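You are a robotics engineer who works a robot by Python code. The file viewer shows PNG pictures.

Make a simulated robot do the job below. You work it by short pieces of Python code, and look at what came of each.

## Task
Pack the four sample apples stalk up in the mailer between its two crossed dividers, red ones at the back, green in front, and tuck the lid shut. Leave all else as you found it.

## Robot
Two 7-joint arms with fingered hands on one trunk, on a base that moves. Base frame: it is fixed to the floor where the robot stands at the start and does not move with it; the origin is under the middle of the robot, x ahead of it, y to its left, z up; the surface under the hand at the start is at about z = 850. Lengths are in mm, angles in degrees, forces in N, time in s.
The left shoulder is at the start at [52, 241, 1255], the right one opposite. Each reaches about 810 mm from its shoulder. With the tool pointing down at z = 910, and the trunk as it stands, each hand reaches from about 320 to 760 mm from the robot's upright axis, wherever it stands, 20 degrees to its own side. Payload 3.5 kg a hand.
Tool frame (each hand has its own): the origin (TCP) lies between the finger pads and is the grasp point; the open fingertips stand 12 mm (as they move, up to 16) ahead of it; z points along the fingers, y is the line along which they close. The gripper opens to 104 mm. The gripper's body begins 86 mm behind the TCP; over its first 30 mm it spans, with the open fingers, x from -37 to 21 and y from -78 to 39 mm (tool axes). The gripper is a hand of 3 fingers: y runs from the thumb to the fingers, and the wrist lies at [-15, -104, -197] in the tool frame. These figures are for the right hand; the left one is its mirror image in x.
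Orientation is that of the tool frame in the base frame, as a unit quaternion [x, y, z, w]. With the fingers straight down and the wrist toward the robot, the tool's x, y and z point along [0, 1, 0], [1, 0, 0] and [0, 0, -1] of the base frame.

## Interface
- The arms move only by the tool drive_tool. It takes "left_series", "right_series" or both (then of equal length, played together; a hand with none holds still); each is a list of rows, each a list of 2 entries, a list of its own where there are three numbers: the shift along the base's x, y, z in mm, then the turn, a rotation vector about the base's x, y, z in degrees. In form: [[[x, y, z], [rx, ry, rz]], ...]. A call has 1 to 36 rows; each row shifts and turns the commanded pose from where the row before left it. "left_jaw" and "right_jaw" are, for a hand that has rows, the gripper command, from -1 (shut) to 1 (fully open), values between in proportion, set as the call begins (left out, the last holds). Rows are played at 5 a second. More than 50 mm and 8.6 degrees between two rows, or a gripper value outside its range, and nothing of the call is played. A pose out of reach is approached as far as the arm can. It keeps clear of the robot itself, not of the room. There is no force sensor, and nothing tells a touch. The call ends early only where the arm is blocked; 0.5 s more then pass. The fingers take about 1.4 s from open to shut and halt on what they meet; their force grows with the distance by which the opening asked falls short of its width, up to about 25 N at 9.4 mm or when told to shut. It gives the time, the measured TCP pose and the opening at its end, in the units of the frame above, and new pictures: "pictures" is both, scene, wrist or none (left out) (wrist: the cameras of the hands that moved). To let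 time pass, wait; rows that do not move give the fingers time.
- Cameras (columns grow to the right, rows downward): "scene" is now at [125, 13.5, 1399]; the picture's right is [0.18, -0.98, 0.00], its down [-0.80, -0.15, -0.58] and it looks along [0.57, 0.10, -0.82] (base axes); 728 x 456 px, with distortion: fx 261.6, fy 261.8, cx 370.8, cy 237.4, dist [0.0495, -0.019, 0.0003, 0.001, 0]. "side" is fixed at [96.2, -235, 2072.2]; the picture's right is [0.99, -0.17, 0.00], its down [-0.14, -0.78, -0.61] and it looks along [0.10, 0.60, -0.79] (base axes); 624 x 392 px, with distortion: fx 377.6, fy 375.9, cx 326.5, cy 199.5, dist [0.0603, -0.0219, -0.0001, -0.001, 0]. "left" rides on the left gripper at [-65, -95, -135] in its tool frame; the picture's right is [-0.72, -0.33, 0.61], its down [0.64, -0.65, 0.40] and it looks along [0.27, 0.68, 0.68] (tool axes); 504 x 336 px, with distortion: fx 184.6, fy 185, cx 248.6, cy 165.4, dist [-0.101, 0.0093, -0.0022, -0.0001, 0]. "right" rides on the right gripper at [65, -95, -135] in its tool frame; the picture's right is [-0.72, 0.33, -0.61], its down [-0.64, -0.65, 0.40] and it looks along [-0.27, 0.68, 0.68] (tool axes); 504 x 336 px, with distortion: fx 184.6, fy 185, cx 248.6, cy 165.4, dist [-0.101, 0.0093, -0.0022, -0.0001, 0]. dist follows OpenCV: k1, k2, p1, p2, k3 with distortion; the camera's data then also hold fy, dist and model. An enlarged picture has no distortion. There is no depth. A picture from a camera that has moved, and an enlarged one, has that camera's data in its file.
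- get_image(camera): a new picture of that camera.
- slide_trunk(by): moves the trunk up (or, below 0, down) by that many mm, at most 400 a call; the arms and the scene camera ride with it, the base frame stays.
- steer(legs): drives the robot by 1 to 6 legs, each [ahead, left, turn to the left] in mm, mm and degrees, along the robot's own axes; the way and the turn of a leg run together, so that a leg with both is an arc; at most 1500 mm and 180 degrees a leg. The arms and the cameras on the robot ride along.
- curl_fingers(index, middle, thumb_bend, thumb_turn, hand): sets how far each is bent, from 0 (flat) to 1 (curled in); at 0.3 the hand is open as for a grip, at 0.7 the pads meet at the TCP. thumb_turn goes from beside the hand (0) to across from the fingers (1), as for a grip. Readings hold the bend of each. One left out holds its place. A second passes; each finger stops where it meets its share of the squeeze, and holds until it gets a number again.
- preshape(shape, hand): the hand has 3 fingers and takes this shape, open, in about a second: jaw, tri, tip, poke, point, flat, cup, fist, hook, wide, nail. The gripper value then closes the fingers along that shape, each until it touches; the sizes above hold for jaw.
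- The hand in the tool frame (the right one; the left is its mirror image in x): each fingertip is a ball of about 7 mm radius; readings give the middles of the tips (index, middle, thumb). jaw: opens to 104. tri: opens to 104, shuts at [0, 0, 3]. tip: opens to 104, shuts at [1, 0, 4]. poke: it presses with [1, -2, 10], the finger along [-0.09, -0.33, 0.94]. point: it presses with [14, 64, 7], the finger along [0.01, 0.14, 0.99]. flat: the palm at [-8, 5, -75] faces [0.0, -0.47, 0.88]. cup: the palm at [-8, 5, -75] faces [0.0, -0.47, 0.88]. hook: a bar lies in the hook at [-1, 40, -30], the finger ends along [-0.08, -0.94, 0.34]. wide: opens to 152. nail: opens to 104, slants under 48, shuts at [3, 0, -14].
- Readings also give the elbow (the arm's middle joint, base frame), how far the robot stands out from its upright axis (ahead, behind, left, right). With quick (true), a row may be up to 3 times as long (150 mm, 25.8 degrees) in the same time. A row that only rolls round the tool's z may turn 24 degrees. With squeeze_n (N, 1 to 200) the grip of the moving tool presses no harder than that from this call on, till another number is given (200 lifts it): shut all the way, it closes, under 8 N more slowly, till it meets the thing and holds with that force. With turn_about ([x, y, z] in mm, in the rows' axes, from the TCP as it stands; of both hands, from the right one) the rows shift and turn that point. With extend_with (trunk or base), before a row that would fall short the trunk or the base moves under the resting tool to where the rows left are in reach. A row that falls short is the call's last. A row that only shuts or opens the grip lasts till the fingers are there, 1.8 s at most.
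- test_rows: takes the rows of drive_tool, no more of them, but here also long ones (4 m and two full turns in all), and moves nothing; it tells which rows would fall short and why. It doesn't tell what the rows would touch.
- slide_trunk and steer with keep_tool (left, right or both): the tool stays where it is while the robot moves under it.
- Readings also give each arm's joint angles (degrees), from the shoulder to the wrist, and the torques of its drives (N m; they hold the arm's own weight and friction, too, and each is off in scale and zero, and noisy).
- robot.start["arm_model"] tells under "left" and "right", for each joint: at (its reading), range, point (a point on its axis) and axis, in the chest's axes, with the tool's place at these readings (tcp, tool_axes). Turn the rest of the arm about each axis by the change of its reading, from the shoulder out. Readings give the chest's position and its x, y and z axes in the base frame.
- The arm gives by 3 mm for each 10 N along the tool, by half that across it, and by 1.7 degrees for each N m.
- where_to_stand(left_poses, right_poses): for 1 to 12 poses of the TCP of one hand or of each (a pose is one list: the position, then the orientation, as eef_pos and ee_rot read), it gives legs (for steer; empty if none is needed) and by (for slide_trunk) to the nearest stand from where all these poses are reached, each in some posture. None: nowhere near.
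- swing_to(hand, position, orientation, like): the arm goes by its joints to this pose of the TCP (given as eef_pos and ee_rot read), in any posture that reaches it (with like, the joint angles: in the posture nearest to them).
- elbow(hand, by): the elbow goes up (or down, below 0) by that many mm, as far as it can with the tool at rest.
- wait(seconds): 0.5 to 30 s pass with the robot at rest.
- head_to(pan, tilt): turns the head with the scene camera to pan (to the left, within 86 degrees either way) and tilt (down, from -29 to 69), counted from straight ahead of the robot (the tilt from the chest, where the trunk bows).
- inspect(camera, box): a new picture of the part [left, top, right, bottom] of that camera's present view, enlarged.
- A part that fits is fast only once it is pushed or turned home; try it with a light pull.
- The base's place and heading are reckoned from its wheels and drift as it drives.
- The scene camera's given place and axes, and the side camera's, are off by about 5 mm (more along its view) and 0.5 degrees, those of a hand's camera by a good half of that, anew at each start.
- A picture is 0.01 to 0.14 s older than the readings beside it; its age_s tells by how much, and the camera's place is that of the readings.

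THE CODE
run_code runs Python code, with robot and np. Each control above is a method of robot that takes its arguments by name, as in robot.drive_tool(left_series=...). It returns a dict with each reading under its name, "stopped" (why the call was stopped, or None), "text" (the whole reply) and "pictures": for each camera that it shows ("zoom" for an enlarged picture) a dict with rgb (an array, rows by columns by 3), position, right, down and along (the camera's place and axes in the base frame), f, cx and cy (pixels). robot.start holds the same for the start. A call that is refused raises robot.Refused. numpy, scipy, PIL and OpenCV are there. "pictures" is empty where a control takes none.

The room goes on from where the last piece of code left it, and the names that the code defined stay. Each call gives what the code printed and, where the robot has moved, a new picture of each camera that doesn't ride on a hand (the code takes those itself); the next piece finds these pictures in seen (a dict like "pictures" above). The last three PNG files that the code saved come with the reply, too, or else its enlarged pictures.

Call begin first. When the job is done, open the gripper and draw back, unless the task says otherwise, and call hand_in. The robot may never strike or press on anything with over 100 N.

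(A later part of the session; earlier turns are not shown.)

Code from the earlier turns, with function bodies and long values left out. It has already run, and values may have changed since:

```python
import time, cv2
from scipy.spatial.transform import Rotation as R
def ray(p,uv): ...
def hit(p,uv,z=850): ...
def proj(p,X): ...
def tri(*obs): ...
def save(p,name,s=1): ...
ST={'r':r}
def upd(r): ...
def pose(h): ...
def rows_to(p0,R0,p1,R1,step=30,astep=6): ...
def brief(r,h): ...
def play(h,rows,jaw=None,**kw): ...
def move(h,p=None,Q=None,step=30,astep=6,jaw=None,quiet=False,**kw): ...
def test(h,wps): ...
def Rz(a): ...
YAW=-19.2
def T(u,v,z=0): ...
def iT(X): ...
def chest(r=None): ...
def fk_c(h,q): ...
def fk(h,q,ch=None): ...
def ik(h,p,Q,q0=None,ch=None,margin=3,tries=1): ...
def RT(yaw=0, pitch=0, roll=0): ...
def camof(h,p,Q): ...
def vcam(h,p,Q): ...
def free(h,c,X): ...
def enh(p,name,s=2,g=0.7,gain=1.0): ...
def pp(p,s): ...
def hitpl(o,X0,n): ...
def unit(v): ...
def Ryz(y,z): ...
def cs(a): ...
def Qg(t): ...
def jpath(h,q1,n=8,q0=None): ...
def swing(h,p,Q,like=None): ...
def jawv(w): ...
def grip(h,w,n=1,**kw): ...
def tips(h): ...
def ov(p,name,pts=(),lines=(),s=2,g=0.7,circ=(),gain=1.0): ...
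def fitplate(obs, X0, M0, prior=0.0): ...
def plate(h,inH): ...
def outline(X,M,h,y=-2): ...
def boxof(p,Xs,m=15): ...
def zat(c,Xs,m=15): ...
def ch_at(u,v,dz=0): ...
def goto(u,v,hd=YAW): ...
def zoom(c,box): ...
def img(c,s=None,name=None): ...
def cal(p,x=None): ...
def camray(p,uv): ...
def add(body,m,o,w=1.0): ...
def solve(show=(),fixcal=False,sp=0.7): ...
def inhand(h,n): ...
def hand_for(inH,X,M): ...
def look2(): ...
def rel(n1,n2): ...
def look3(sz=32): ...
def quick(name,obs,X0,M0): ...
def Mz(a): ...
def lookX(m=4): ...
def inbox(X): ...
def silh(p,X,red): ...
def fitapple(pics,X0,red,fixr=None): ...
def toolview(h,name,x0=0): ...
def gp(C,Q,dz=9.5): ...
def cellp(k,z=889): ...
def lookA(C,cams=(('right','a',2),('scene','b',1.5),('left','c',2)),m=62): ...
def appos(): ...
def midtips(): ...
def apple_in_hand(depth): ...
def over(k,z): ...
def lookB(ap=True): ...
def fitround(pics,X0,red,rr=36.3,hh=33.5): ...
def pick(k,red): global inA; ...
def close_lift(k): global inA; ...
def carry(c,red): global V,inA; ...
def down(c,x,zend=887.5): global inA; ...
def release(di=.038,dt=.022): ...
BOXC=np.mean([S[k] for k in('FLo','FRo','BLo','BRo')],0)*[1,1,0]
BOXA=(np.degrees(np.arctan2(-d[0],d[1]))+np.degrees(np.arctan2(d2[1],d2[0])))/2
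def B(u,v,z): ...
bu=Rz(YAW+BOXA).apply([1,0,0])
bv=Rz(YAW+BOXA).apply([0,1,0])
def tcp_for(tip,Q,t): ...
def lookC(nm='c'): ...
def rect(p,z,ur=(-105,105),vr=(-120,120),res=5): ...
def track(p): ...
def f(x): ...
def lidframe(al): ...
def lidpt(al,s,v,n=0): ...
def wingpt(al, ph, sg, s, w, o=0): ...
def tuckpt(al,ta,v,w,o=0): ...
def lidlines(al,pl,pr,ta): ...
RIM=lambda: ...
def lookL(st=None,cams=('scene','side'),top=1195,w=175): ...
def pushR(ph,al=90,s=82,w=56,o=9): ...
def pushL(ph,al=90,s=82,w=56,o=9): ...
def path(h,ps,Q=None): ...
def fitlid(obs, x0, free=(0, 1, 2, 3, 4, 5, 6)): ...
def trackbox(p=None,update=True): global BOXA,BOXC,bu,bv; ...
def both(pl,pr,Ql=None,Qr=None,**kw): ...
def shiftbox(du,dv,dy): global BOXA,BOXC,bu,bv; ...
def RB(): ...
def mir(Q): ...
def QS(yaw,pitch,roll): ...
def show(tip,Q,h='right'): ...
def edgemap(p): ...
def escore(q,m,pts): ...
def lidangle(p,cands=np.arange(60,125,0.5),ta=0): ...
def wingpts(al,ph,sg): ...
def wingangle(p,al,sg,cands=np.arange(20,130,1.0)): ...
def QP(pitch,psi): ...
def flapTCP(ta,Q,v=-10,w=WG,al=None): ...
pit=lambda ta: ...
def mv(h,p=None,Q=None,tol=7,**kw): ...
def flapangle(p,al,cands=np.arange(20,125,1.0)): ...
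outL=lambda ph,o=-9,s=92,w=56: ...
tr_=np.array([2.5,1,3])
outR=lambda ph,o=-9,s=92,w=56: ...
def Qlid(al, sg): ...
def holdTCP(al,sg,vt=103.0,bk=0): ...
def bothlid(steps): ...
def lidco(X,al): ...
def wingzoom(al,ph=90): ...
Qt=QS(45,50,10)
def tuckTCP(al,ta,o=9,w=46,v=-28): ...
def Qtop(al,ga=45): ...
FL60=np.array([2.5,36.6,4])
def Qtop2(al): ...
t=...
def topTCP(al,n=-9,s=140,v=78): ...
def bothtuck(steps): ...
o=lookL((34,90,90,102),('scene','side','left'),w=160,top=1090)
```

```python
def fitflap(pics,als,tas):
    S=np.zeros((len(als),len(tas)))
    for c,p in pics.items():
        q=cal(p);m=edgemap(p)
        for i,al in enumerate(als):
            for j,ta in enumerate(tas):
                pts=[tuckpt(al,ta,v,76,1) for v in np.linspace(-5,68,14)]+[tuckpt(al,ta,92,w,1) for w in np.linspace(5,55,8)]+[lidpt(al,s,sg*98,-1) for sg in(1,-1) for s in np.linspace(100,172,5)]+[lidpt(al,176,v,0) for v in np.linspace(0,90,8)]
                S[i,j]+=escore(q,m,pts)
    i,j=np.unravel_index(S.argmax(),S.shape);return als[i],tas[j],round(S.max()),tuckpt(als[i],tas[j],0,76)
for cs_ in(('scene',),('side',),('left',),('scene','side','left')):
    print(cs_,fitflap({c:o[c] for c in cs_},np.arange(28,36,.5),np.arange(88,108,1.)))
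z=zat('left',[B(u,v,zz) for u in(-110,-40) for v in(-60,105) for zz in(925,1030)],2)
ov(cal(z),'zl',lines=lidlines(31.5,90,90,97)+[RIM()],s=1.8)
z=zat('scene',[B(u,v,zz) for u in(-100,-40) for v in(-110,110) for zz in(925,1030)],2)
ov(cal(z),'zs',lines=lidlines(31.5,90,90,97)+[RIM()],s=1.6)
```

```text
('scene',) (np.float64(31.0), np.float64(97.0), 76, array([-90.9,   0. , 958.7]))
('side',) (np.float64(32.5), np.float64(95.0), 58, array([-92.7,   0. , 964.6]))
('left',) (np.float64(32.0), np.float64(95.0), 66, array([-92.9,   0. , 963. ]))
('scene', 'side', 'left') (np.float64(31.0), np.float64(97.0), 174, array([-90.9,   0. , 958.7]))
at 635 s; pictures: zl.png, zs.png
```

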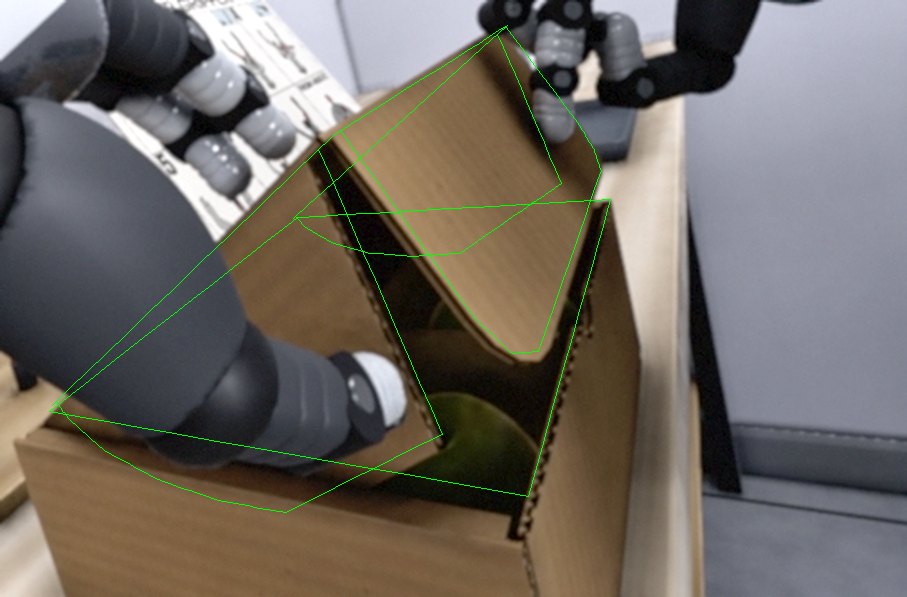

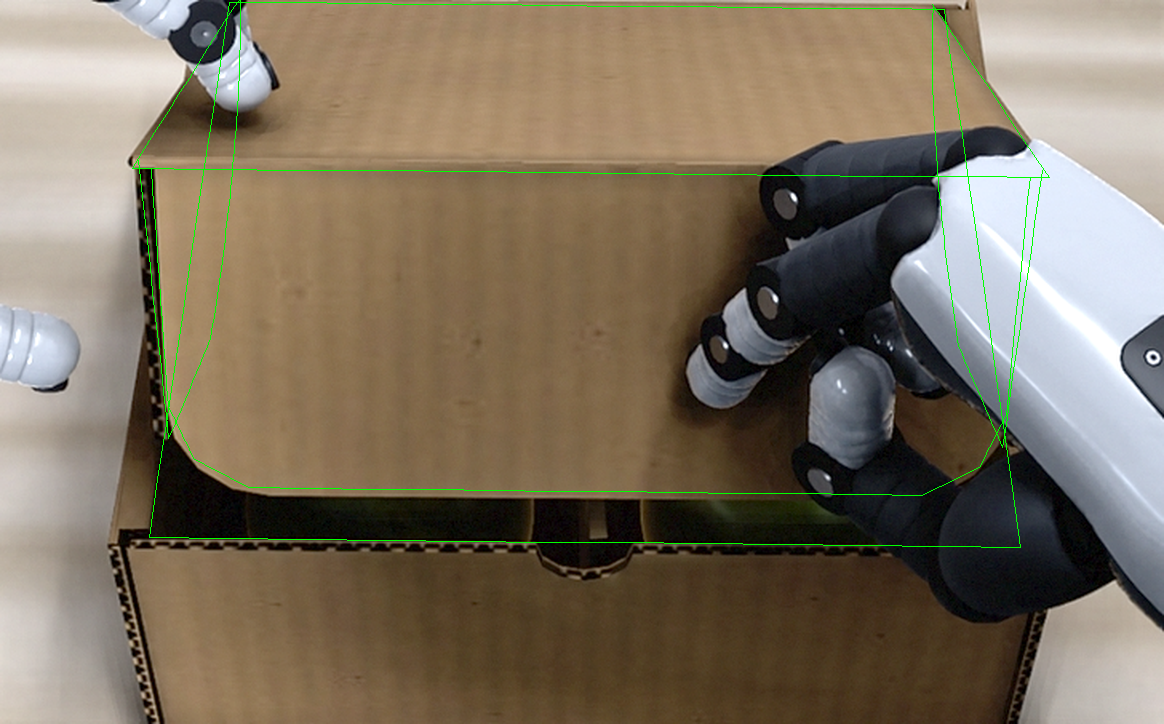

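```python
def tuckTCP(al,ta,o=9,w=39.5,v=-29): return B(*tuckpt(al,ta,v,w,o))-Qt.apply([3,-1,3])
print(inbox(pose('right')[0]),inbox(tuckTCP(31.3,97,9.7)))
bothtuck([(31.3,99,9.5,-13),(31,101,9.5,-11),(30.5,103,9.5,-9),(30,105,9.5,-9),(29,105,9.5,-9),(28,105,9.5,-9)])
print(inbox(tips('right'))[0],tuckpt(28,105,-29,39.5,9.5))
def seeflap(al,ta):
    pics={'left':zat('left',[B(u,v,zz) for u in(-110,-40) for v in(-60,105) for zz in(915,1030)],2),'scene':zat('scene',[B(u,v,zz) for u in(-100,-20) for v in(-110,110) for zz in(915,1030)],2)}
    f=fitflap({'scene':pics['scene']},np.arange(al-4,al+4.1,.5),np.arange(ta-8,ta+8.1,1.));print(f)
    ov(cal(pics['left']),'zl',lines=[RIM()],s=1.8);ov(cal(pics['scene']),'zs',lines=lidlines(f[0],90,90,f[1])+[RIM()],s=1.6)
    return pics
pics=seeflap(28,105)
```

```text
[-82.8 -32.1 998.3] [-83.5 -32.6 999.1]
t 636.3 errL [1.3 1.2 0.6] errR [ 2.   0.1 -1.5]
[-86.3 -31.6 979.7] [-82.7 -29.  983.8]
(np.float64(25.5), np.float64(101.0), 61, array([-87. ,   0. , 939.8]))
at 636 s; pictures: scene, side, zl.png, zs.png
```

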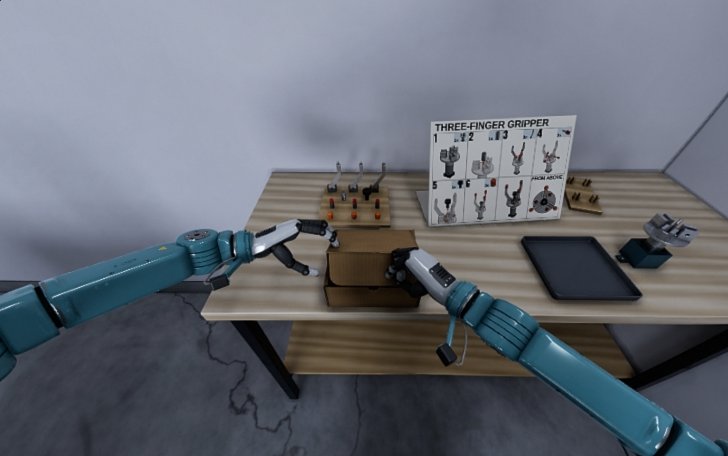

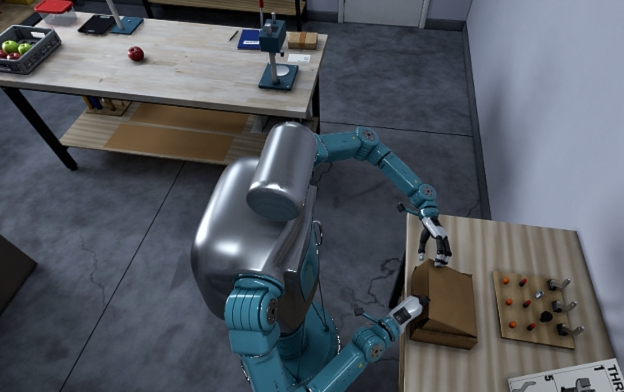

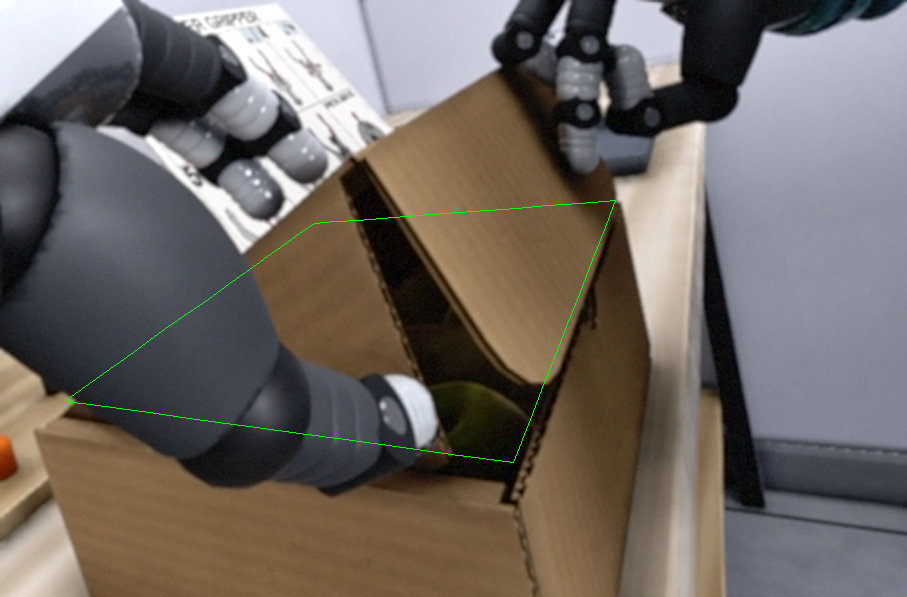

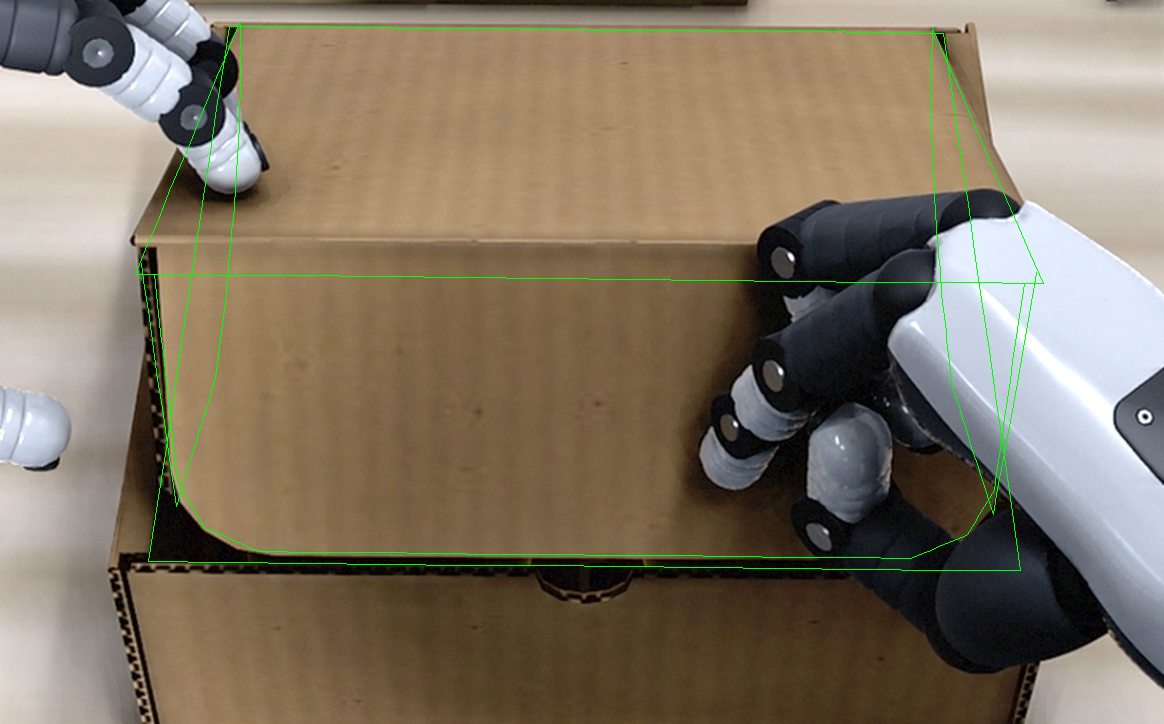

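```python
p,Q=pose('right')
mv('right',p+7*bu+[0,0,-1],Qt,step=2)
print(inbox(tips('right')),ST['r']['right_bend'])
pics=seeflap(28,104)
for al in(27,27.5,28,28.5):
    print(al,fitflap({'scene':pics['scene']},np.array([al]),np.arange(92,115,.5)),proj(cal(pics['scene']),B(*lidpt(al,176,0,0)))*1.6)
```

```text
right t 637.5 pos [450.7, 170.6, 984.6] rot [0.523, 0.739, 0.391, 0.166] w 0.0 stop None
[[ -82.4  -33.1  980.3]
 [ -93.2  -68.9 1010.5]
 [ -99.1  -53.9 1009.1]] [0.74, 0.93, 1.0, 1.0]
(np.float64(29.0), np.float64(98.0), 50, array([-90.3,   0. , 951.9]))
27 (np.int64(27), np.float64(102.5), 51, array([-85. ,   0. , 943.9])) [[588.7 260.1]]
27.5 (np.float64(27.5), np.float64(101.5), 49, array([-86.2,   0. , 945.8])) [[588.8 253.3]]
28 (np.int64(28), np.float64(100.5), 53, array([-87.4,   0. , 947.7])) [[588.9 246.4]]
28.5 (np.float64(28.5), np.float64(99.0), 44, array([-89.2,   0. , 949.9])) [[589.  239.5]]
at 638 s; pictures: scene, side, zl.png, zs.png
```

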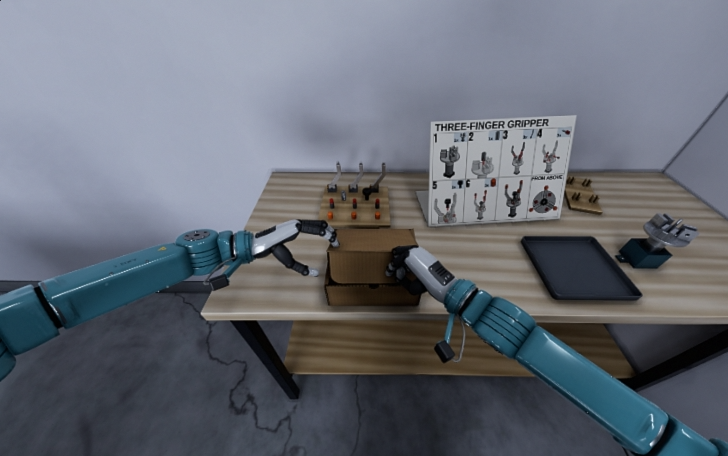

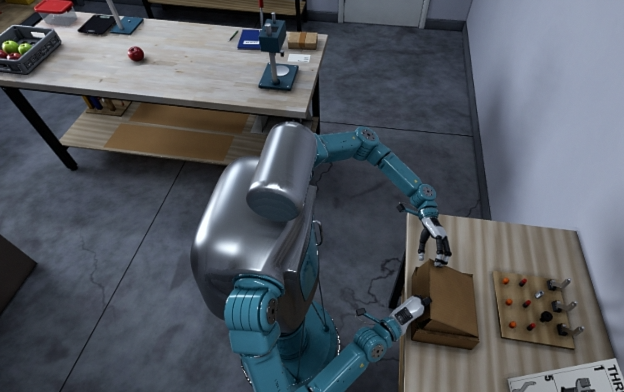

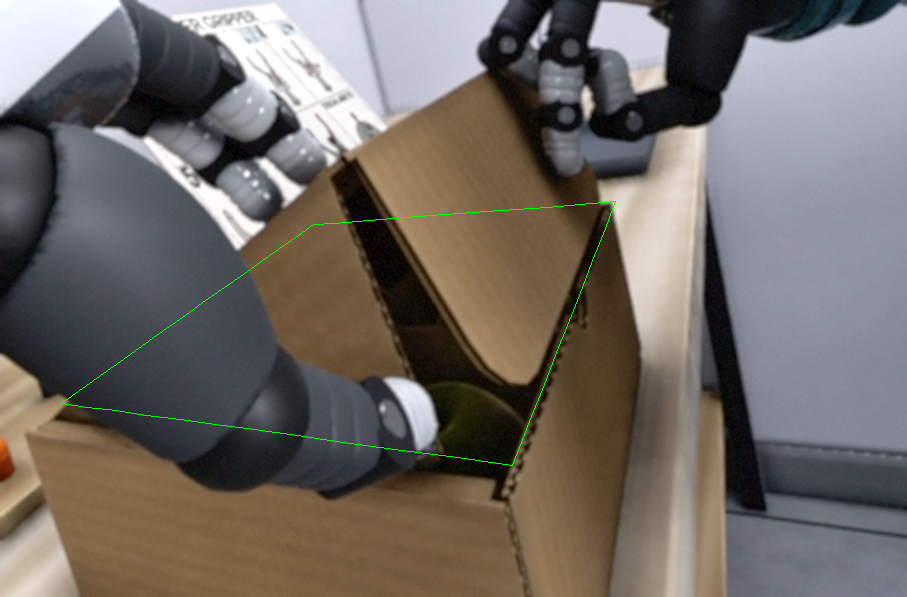

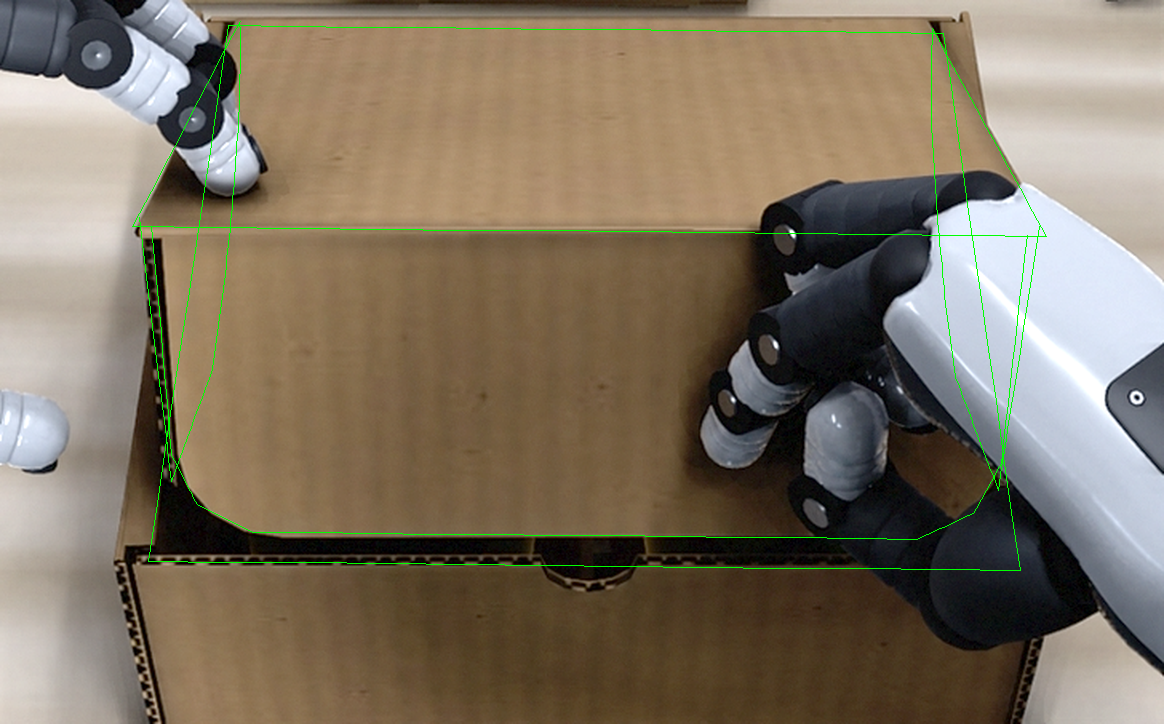

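```python
REF2=rect(o['scene'],937.5,ur=(-125,125),vr=(-140,140))
def track2(p=None,pts=((-89,103),(-90,0),(90,-100)),update=True,m=60):
    p=p or zat('scene',[B(a,b,937) for a in(-115,115) for b in(-130,130)],1)
    g=lambda a:cv2.GaussianBlur(cv2.cvtColor(a,cv2.COLOR_RGB2GRAY).astype(np.float32),(0,0),1.5)
    cur=g(rect(p,937.5,ur=(-125,125),vr=(-140,140)));rf=g(REF2);A=[];b=[];sc=[]
    for u,v in pts:
        r0=int(round((125-u)*5));c0=int(round((140-v)*5));hh=30;hw=30 if v else 70
        cc=cv2.matchTemplate(cur[r0-hh-m:r0+hh+m,c0-hw-m:c0+hw+m],rf[r0-hh:r0+hh,c0-hw:c0+hw],cv2.TM_CCOEFF_NORMED);i,j=np.unravel_index(cc.argmax(),cc.shape)
        sc.append((round(float(cc.max()),2),-(i-m)/5,-(j-m)/5))
        if cc.max()>0.7: A+=[[1,0,-v],[0,1,u]];b+=[-(i-m)/5,-(j-m)/5]
    if len(A)<4: print('no track',sc);return
    x=np.linalg.lstsq(np.array(A,float),np.array(b),rcond=None)[0];res=np.abs(np.array(A)@x-b).max()
    if update and res<1.5: shiftbox(x[0],x[1],np.degrees(x[2]))
    print('box moved',x[:2],round(np.degrees(x[2]),2),'res',round(res,1),sc,'now',iT(BOXC)[:2],round(BOXA,2))
track2()
bothtuck([(28.5,98,11,-9),(29.5,92,12,-9),(30.5,85,12,-9),(31.5,78,13,-9),(32,72,16,-9),(32,68,24,-9)])
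track2()
o2=lookL((32,90,90,70),('scene','left'),w=160,top=1090)
print(fitflap({'scene':o2['scene']},np.arange(28,36,.5),np.arange(60,85,1.)))
```

```text
box moved [2.9 0. ] 0.68 res 0.2 [(0.99, np.float64(1.8), np.float64(-1.2)), (0.88, np.float64(2.8), np.float64(-1.0)), (0.99, np.float64(4.0), np.float64(1.2))] now [446.7 342.4] 0.69
t 639.5 errL [ 0.1 -1.9  0.5] errR [ 1.   1.8 -1. ]
box moved [0.1 0. ] -0.03 res 0.0 [(0.89, np.float64(0.2), np.float64(0.0)), (0.48, np.float64(6.8), np.float64(8.6)), (0.99, np.float64(0.0), np.float64(0.0))] now [446.8 342.4] 0.66
(np.float64(30.0), np.float64(80.0), 73, array([-110.4,    0. ,  967.3]))
at 639 s; pictures: scene, side, scene.png, left.png
```

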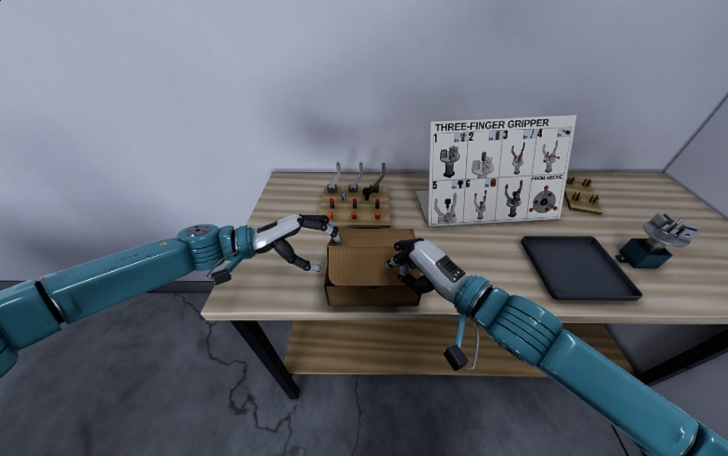

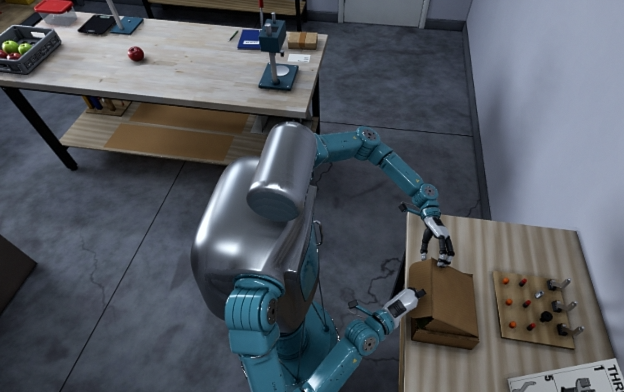

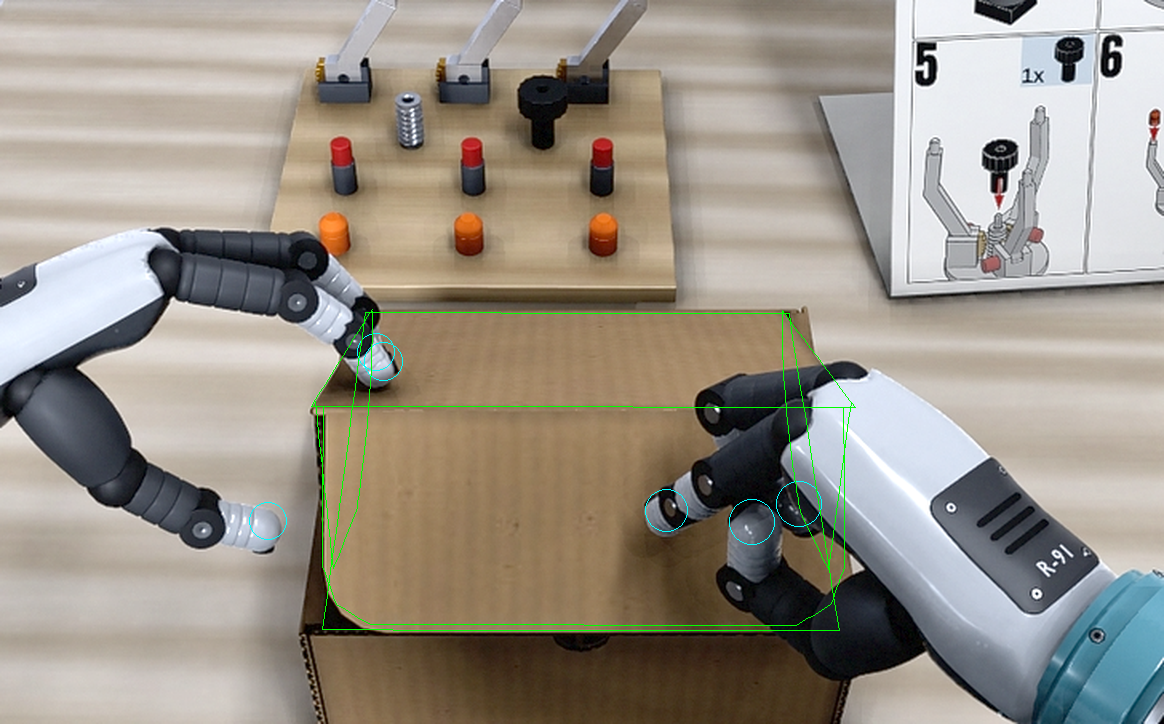

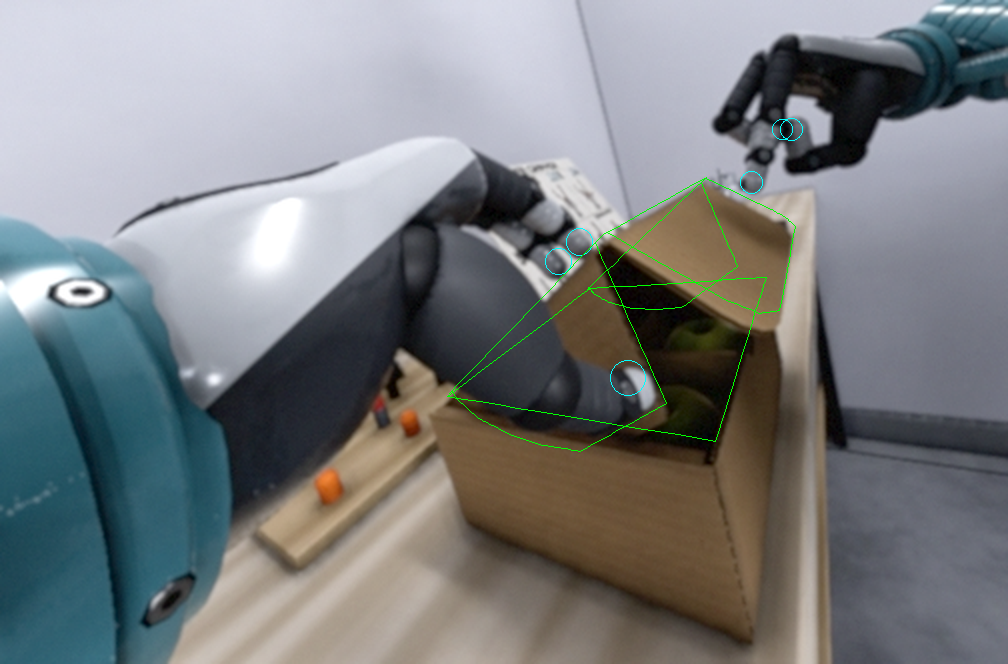

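```python
def tuckTCP(al,ta,o=9,v=-6):
    w=66-8.5*np.radians(max(ta-al,41)-41)
    return B(*tuckpt(al,ta,v,w,o))-Qt.apply([3,-1,3])
mv('right',tuckTCP(31,72,24),Qt,step=12)
bothtuck([(31.5,72,17,-9),(31.5,72,11,-9)]+[(31,t,9,-9) for t in np.arange(76,105,4)]+[(30.5,107,9,-9)])
print(inbox(tips('right'))[0],inbox(tuckTCP(30.5,107)+Qt.apply([3,-1,3])))
track2(pts=((-89,103),(90,-100),(90,100)))
def seeflap(al,ta):
    pics={'left':zat('left',[B(u,v,zz) for u in(-110,-40) for v in(-60,105) for zz in(915,1030)],2),'scene':zat('scene',[B(u,v,zz) for u in(-100,-20) for v in(-110,110) for zz in(915,1030)],2)}
    ov(cal(pics['left']),'zl',lines=[],s=1.8);ov(cal(pics['scene']),'zs',lines=lidlines(al,90,90,ta)+[RIM()],s=1.6)
    q=cal(pics['scene'])
    print('crease rows',[(a,round(proj(q,B(*lidpt(a,176,40,0)))[0,1]*1.6)) for a in np.arange(al-3,al+3.1,1)])
    print('tip rows',[(t,round(proj(q,B(*tuckpt(al,t,40,76,1)))[0,1]*1.6)) for t in np.arange(ta-6,ta+6.1,2)])
    return pics
pics=seeflap(30.5,104)
```

```text
right t 640.6 pos [413.7, 205.6, 1006.7] rot [0.526, 0.739, 0.388, 0.164] w 0.0 stop None
t 643.3 errL [ 1.1  1.8 -0.1] errR [ 0.5 -0.3  0.6]
[-82.2  -7.1 970.6] [-83.7  -6.  969.9]
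box moved [-3.4 -0.5] 0.97 res 6.9 [(0.96, np.float64(0.0), np.float64(-0.2)), (0.99, np.float64(0.0), np.float64(0.0)), (0.76, np.float64(-12.0), np.float64(0.2))] now [446.8 342.4] 0.66
crease rows [(np.float64(27.5), 252), (np.float64(28.5), 238), (np.float64(29.5), 224), (np.float64(30.5), 210), (np.float64(31.5), 196), (np.float64(32.5), 182), (np.float64(33.5), 168)]
tip rows [(np.float64(98.0), 522), (np.float64(100.0), 516), (np.float64(102.0), 509), (np.float64(104.0), 502), (np.float64(106.0), 495), (np.float64(108.0), 487), (np.float64(110.0), 479)]
at 643 s; pictures: scene, side, zl.png, zs.png
```

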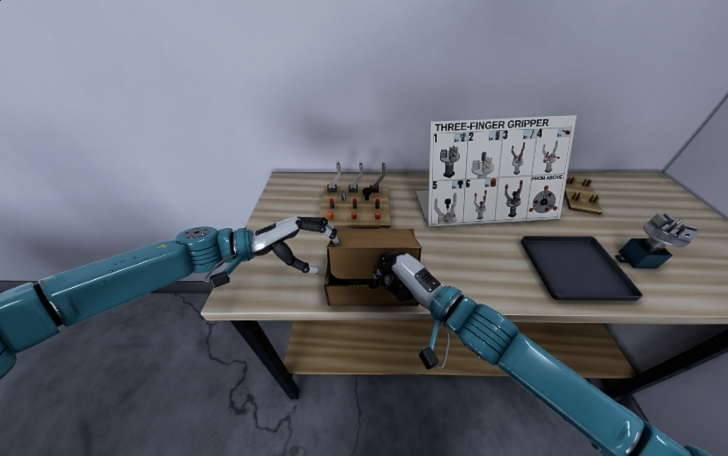

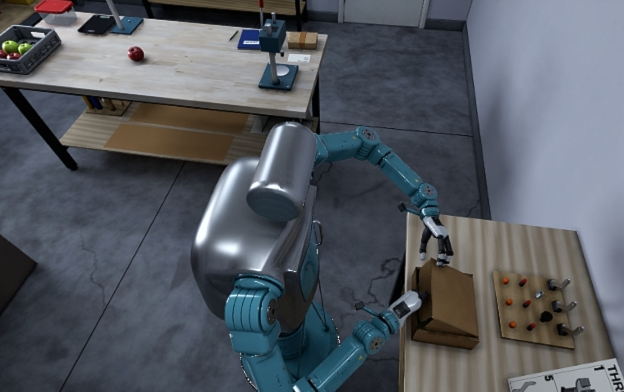

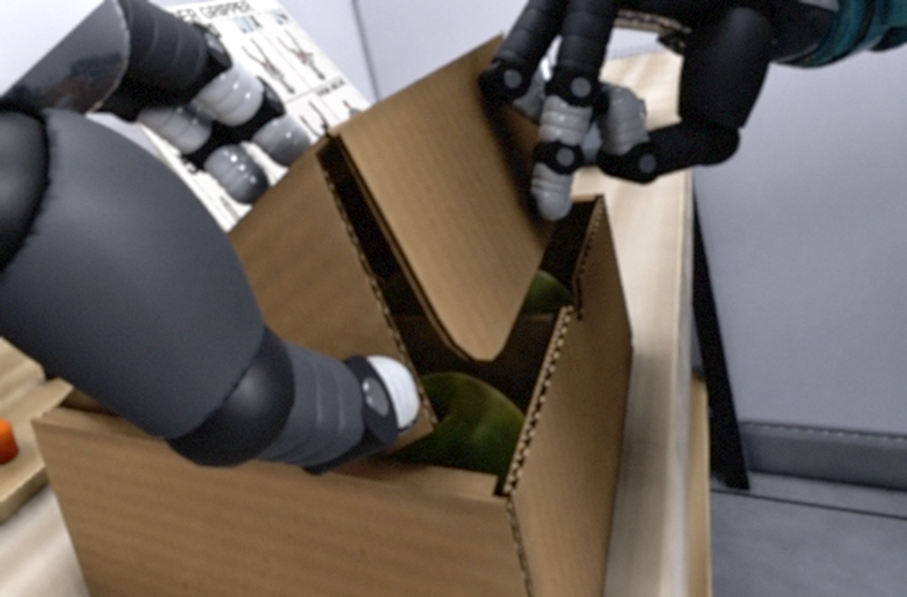

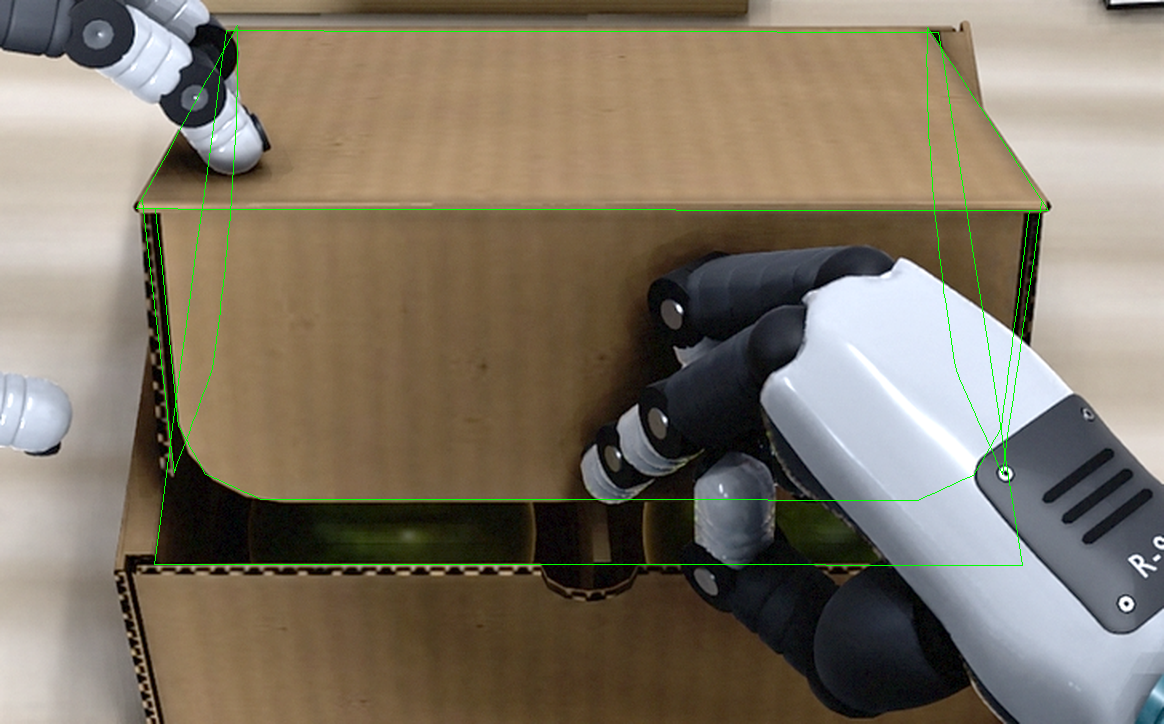

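```python
bothtuck([(a,107.5,9,-9) for a in(29.5,28.5,27.5,26.5)])
print(inbox(tips('right'))[0])
pics=seeflap(26.5,104)
```

```text
t 644.6 errL [-2.5 -0.9 -0.5] errR [-1.2  0.1 -2.5]
[-84.1  -6.5 957. ]
crease rows [(np.float64(23.5), 305), (np.float64(24.5), 292), (np.float64(25.5), 279), (np.float64(26.5), 265), (np.float64(27.5), 252), (np.float64(28.5), 238), (np.float64(29.5), 224)]
tip rows [(np.float64(98.0), 558), (np.float64(100.0), 551), (np.float64(102.0), 544), (np.float64(104.0), 536), (np.float64(106.0), 528), (np.float64(108.0), 520), (np.float64(110.0), 512)]
at 645 s; pictures: scene, side, zl.png, zs.png
```

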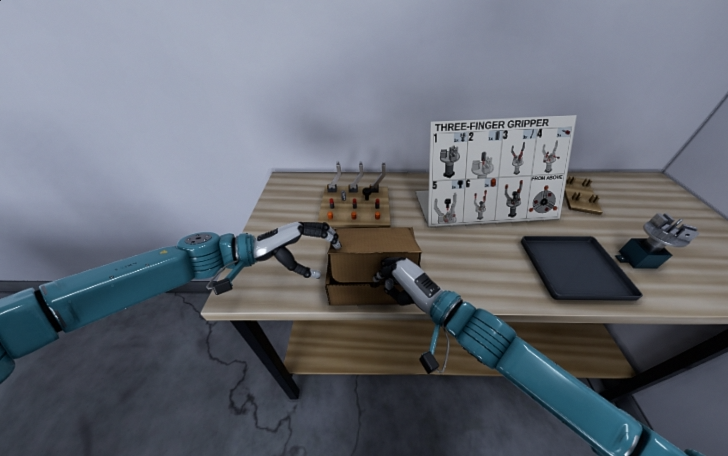

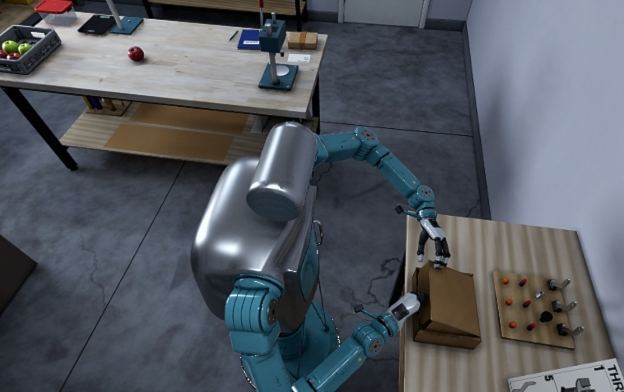

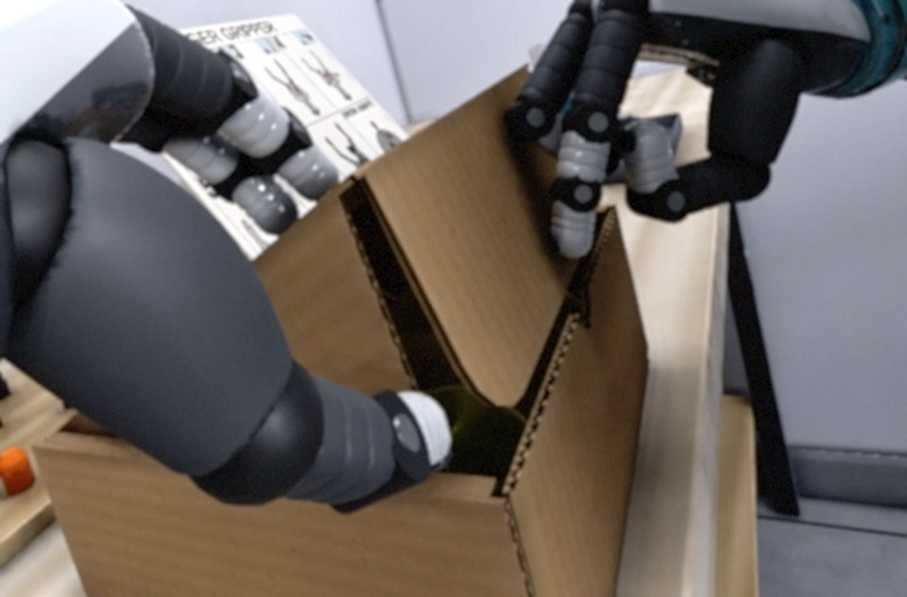

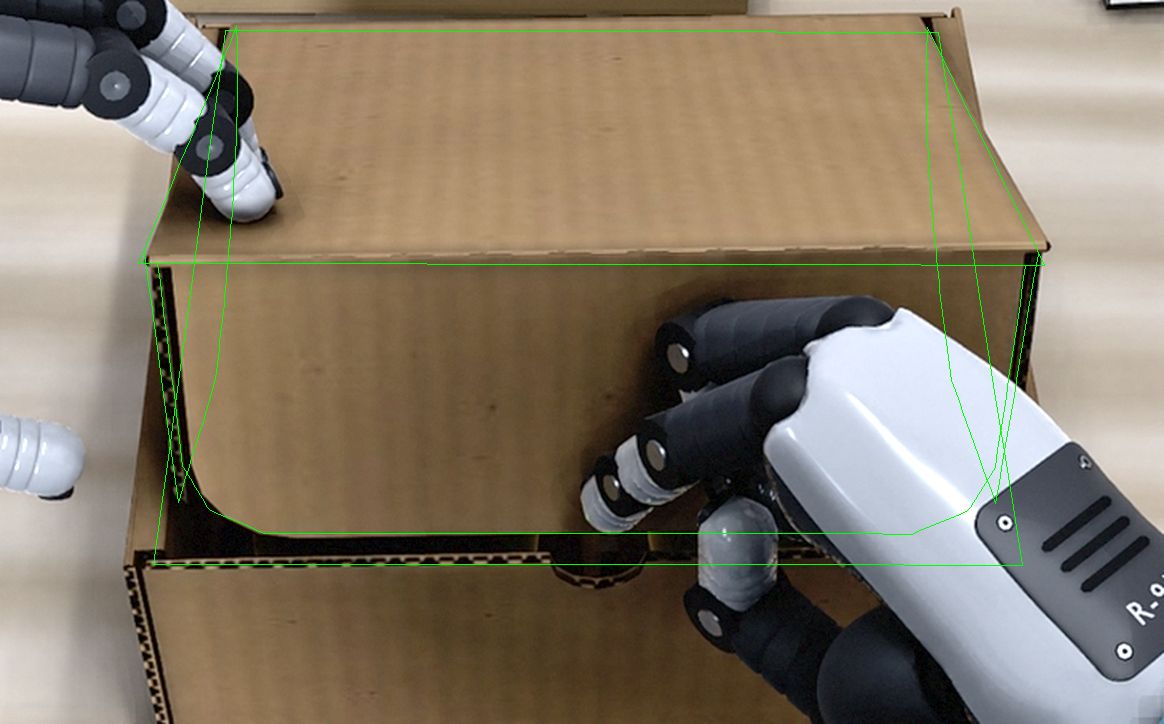

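```python
tip=pose('right')[0]+Qt.apply([3,-1,3])
Qt_old=Qt;Qt=R.from_rotvec(-bv*13,degrees=True)*Qt_old
print(Rz(-YAW).apply(Qt_old.apply([0,0,1])),Rz(-YAW).apply(Qt.apply([0,0,1])))
t=test('right',[(tip-Qt.apply([3,-1,3]),Qt)])
if 'every row' in t['text']:
    Qs_=[R.from_rotvec(-bv*a,degrees=True)*Qt_old for a in np.linspace(2.6,13,5)]
    play('right',path('right',[tip+k*0.4*bu+[0,0,0.3*k]-q_.apply([3,-1,3]) for k,q_ in enumerate(Qs_,1)],Qs_))
    track2(pts=((-89,103),(90,-100)))
    print(inbox(tips('right')))
    pics=seeflap(26.5,104)
```

```text
[ 0.5  0.6 -0.6] [ 0.6  0.6 -0.5]
every row is in reach
right fingertips at the last pose, as now bent (base frame): [[454.0, 197.0, 958.0], [416.0, 169.0, 979.0], [416.0, 184.0, 977.0]]
box moved [ 3.4 -0.2] 1.2 res 0.1 [(0.96, np.float64(1.4), np.float64(-2.2)), (0.99, np.float64(5.4), np.float64(1.8))] now [450.2 342.3] 1.85
[[ -88.1   -6.5  958.8]
 [-112.9  -44.1  980.8]
 [-117.6  -28.6  979. ]]
crease rows [(np.float64(23.5), 305), (np.float64(24.5), 292), (np.float64(25.5), 279), (np.float64(26.5), 265), (np.float64(27.5), 252), (np.float64(28.5), 238), (np.float64(29.5), 224)]
tip rows [(np.float64(98.0), 561), (np.float64(100.0), 553), (np.float64(102.0), 546), (np.float64(104.0), 538), (np.float64(106.0), 530), (np.float64(108.0), 522), (np.float64(110.0), 514)]
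at 646 s; pictures: scene, side, zl.png, zs.png
```

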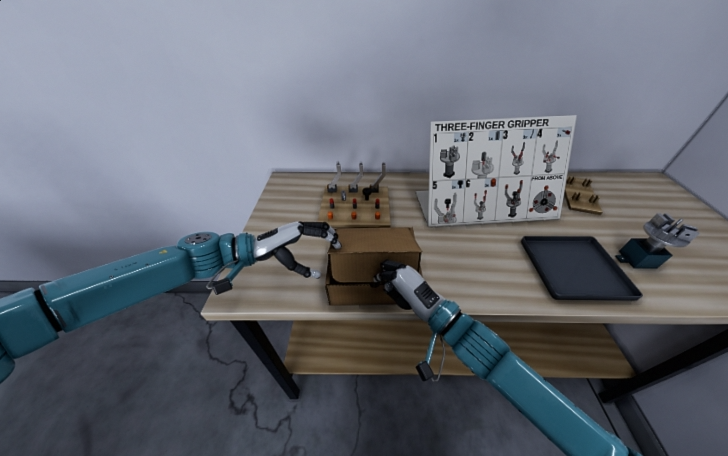

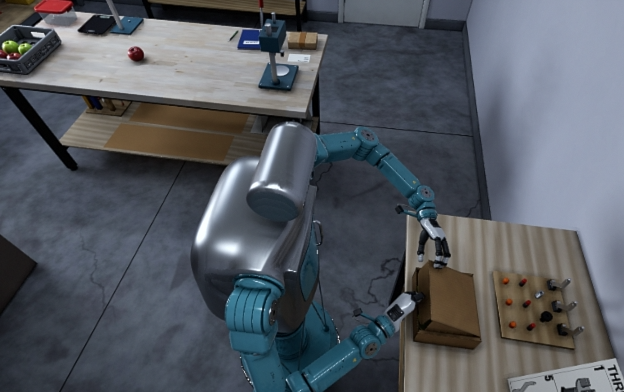

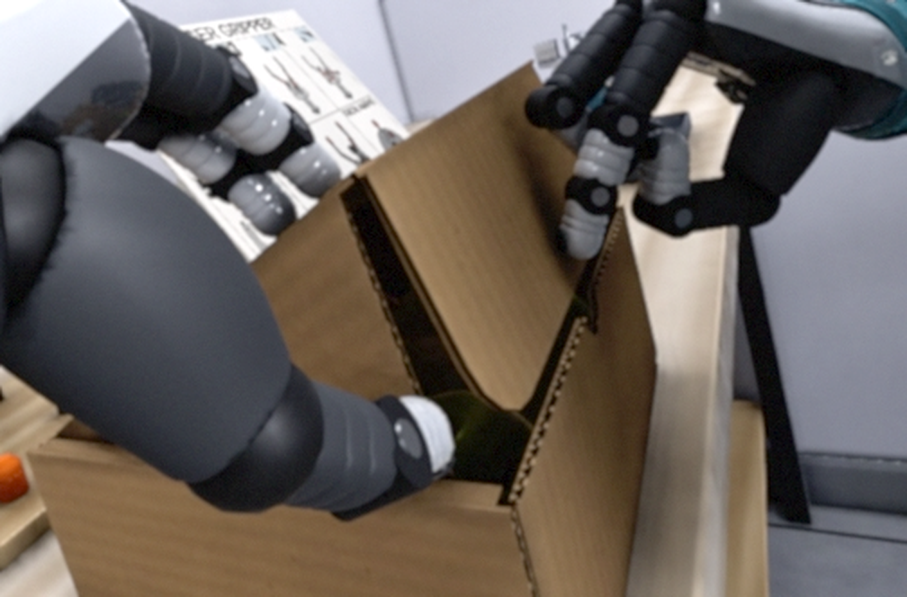

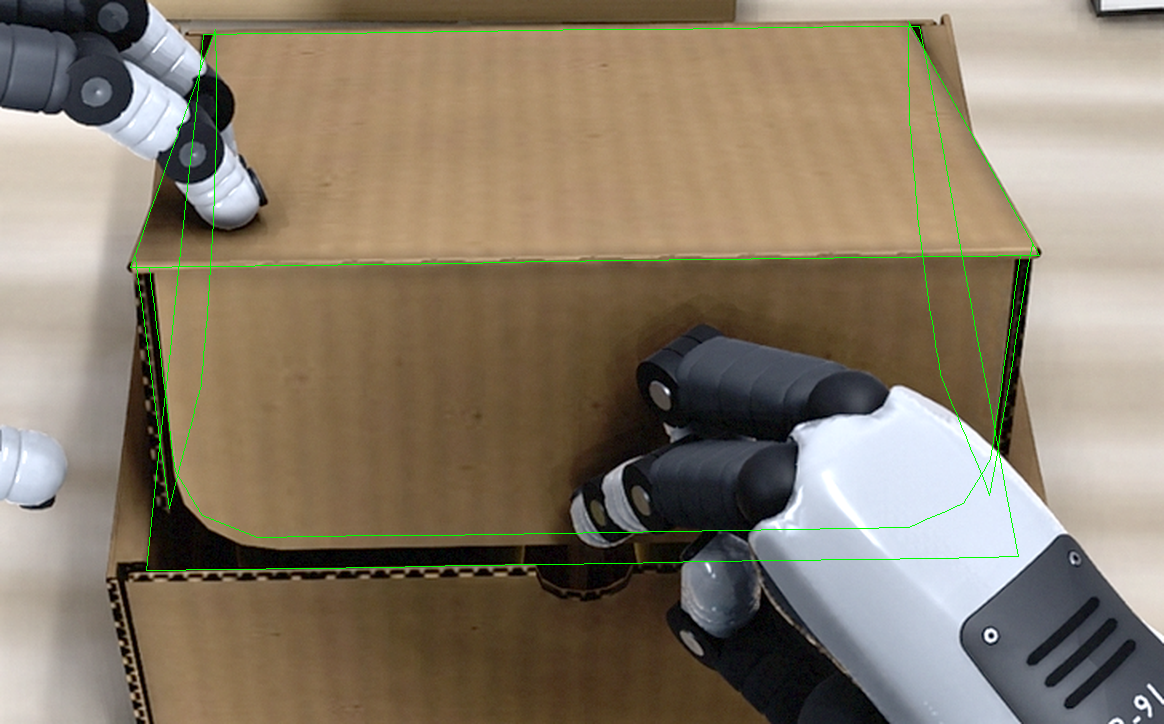

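```python
pr=pose('right')[0];pl=pose('left')[0];Ql=pose('left')[1]
dl=lambda a:B(*lidpt(a,140,78,-9))-B(*lidpt(26.5,140,78,-9))
st=[(26.5,2,0),(26.5,4,0),(25.6,4.3,-2.6),(24.7,4.5,-5.2),(23.8,4.6,-7.8),(23,4.6,-10)]
both([pl+dl(a) for a,du,dz in st],[pr+du*bu+[0,0,dz] for a,du,dz in st],Ql,Qt)
track2(pts=((-89,103),(90,-100)))
print(inbox(tips('right')),inbox(tips('left')))
pics=seeflap(23,104)
```

```text
t 647.9 errL [ 1.5  0.9 -0.9] errR [-0.3  0.1 -1.4]
box moved [-0.1 -0.1] 0.06 res 0.0 [(0.96, np.float64(-0.2), np.float64(-0.2)), (0.97, np.float64(0.0), np.float64(0.0))] now [450.1 342.1] 1.91
[[ -88.6   -8.7  942.5]
 [-108.8  -43.9  969.1]
 [-114.8  -29.1  965.9]] [[ -44.1   75.9 1004. ]
 [ -30.    81.2  996.1]
 [ -78.7  121.8  955.4]]
crease rows [(np.float64(20.0), 351), (np.float64(21.0), 338), (np.float64(22.0), 326), (np.float64(23.0), 313), (np.float64(24.0), 300), (np.float64(25.0), 286), (np.float64(26.0), 273)]
tip rows [(np.float64(98.0), 590), (np.float64(100.0), 582), (np.float64(102.0), 574), (np.float64(104.0), 566), (np.float64(106.0), 557), (np.float64(108.0), 549), (np.float64(110.0), 540)]
at 648 s; pictures: scene, side, zl.png, zs.png
```

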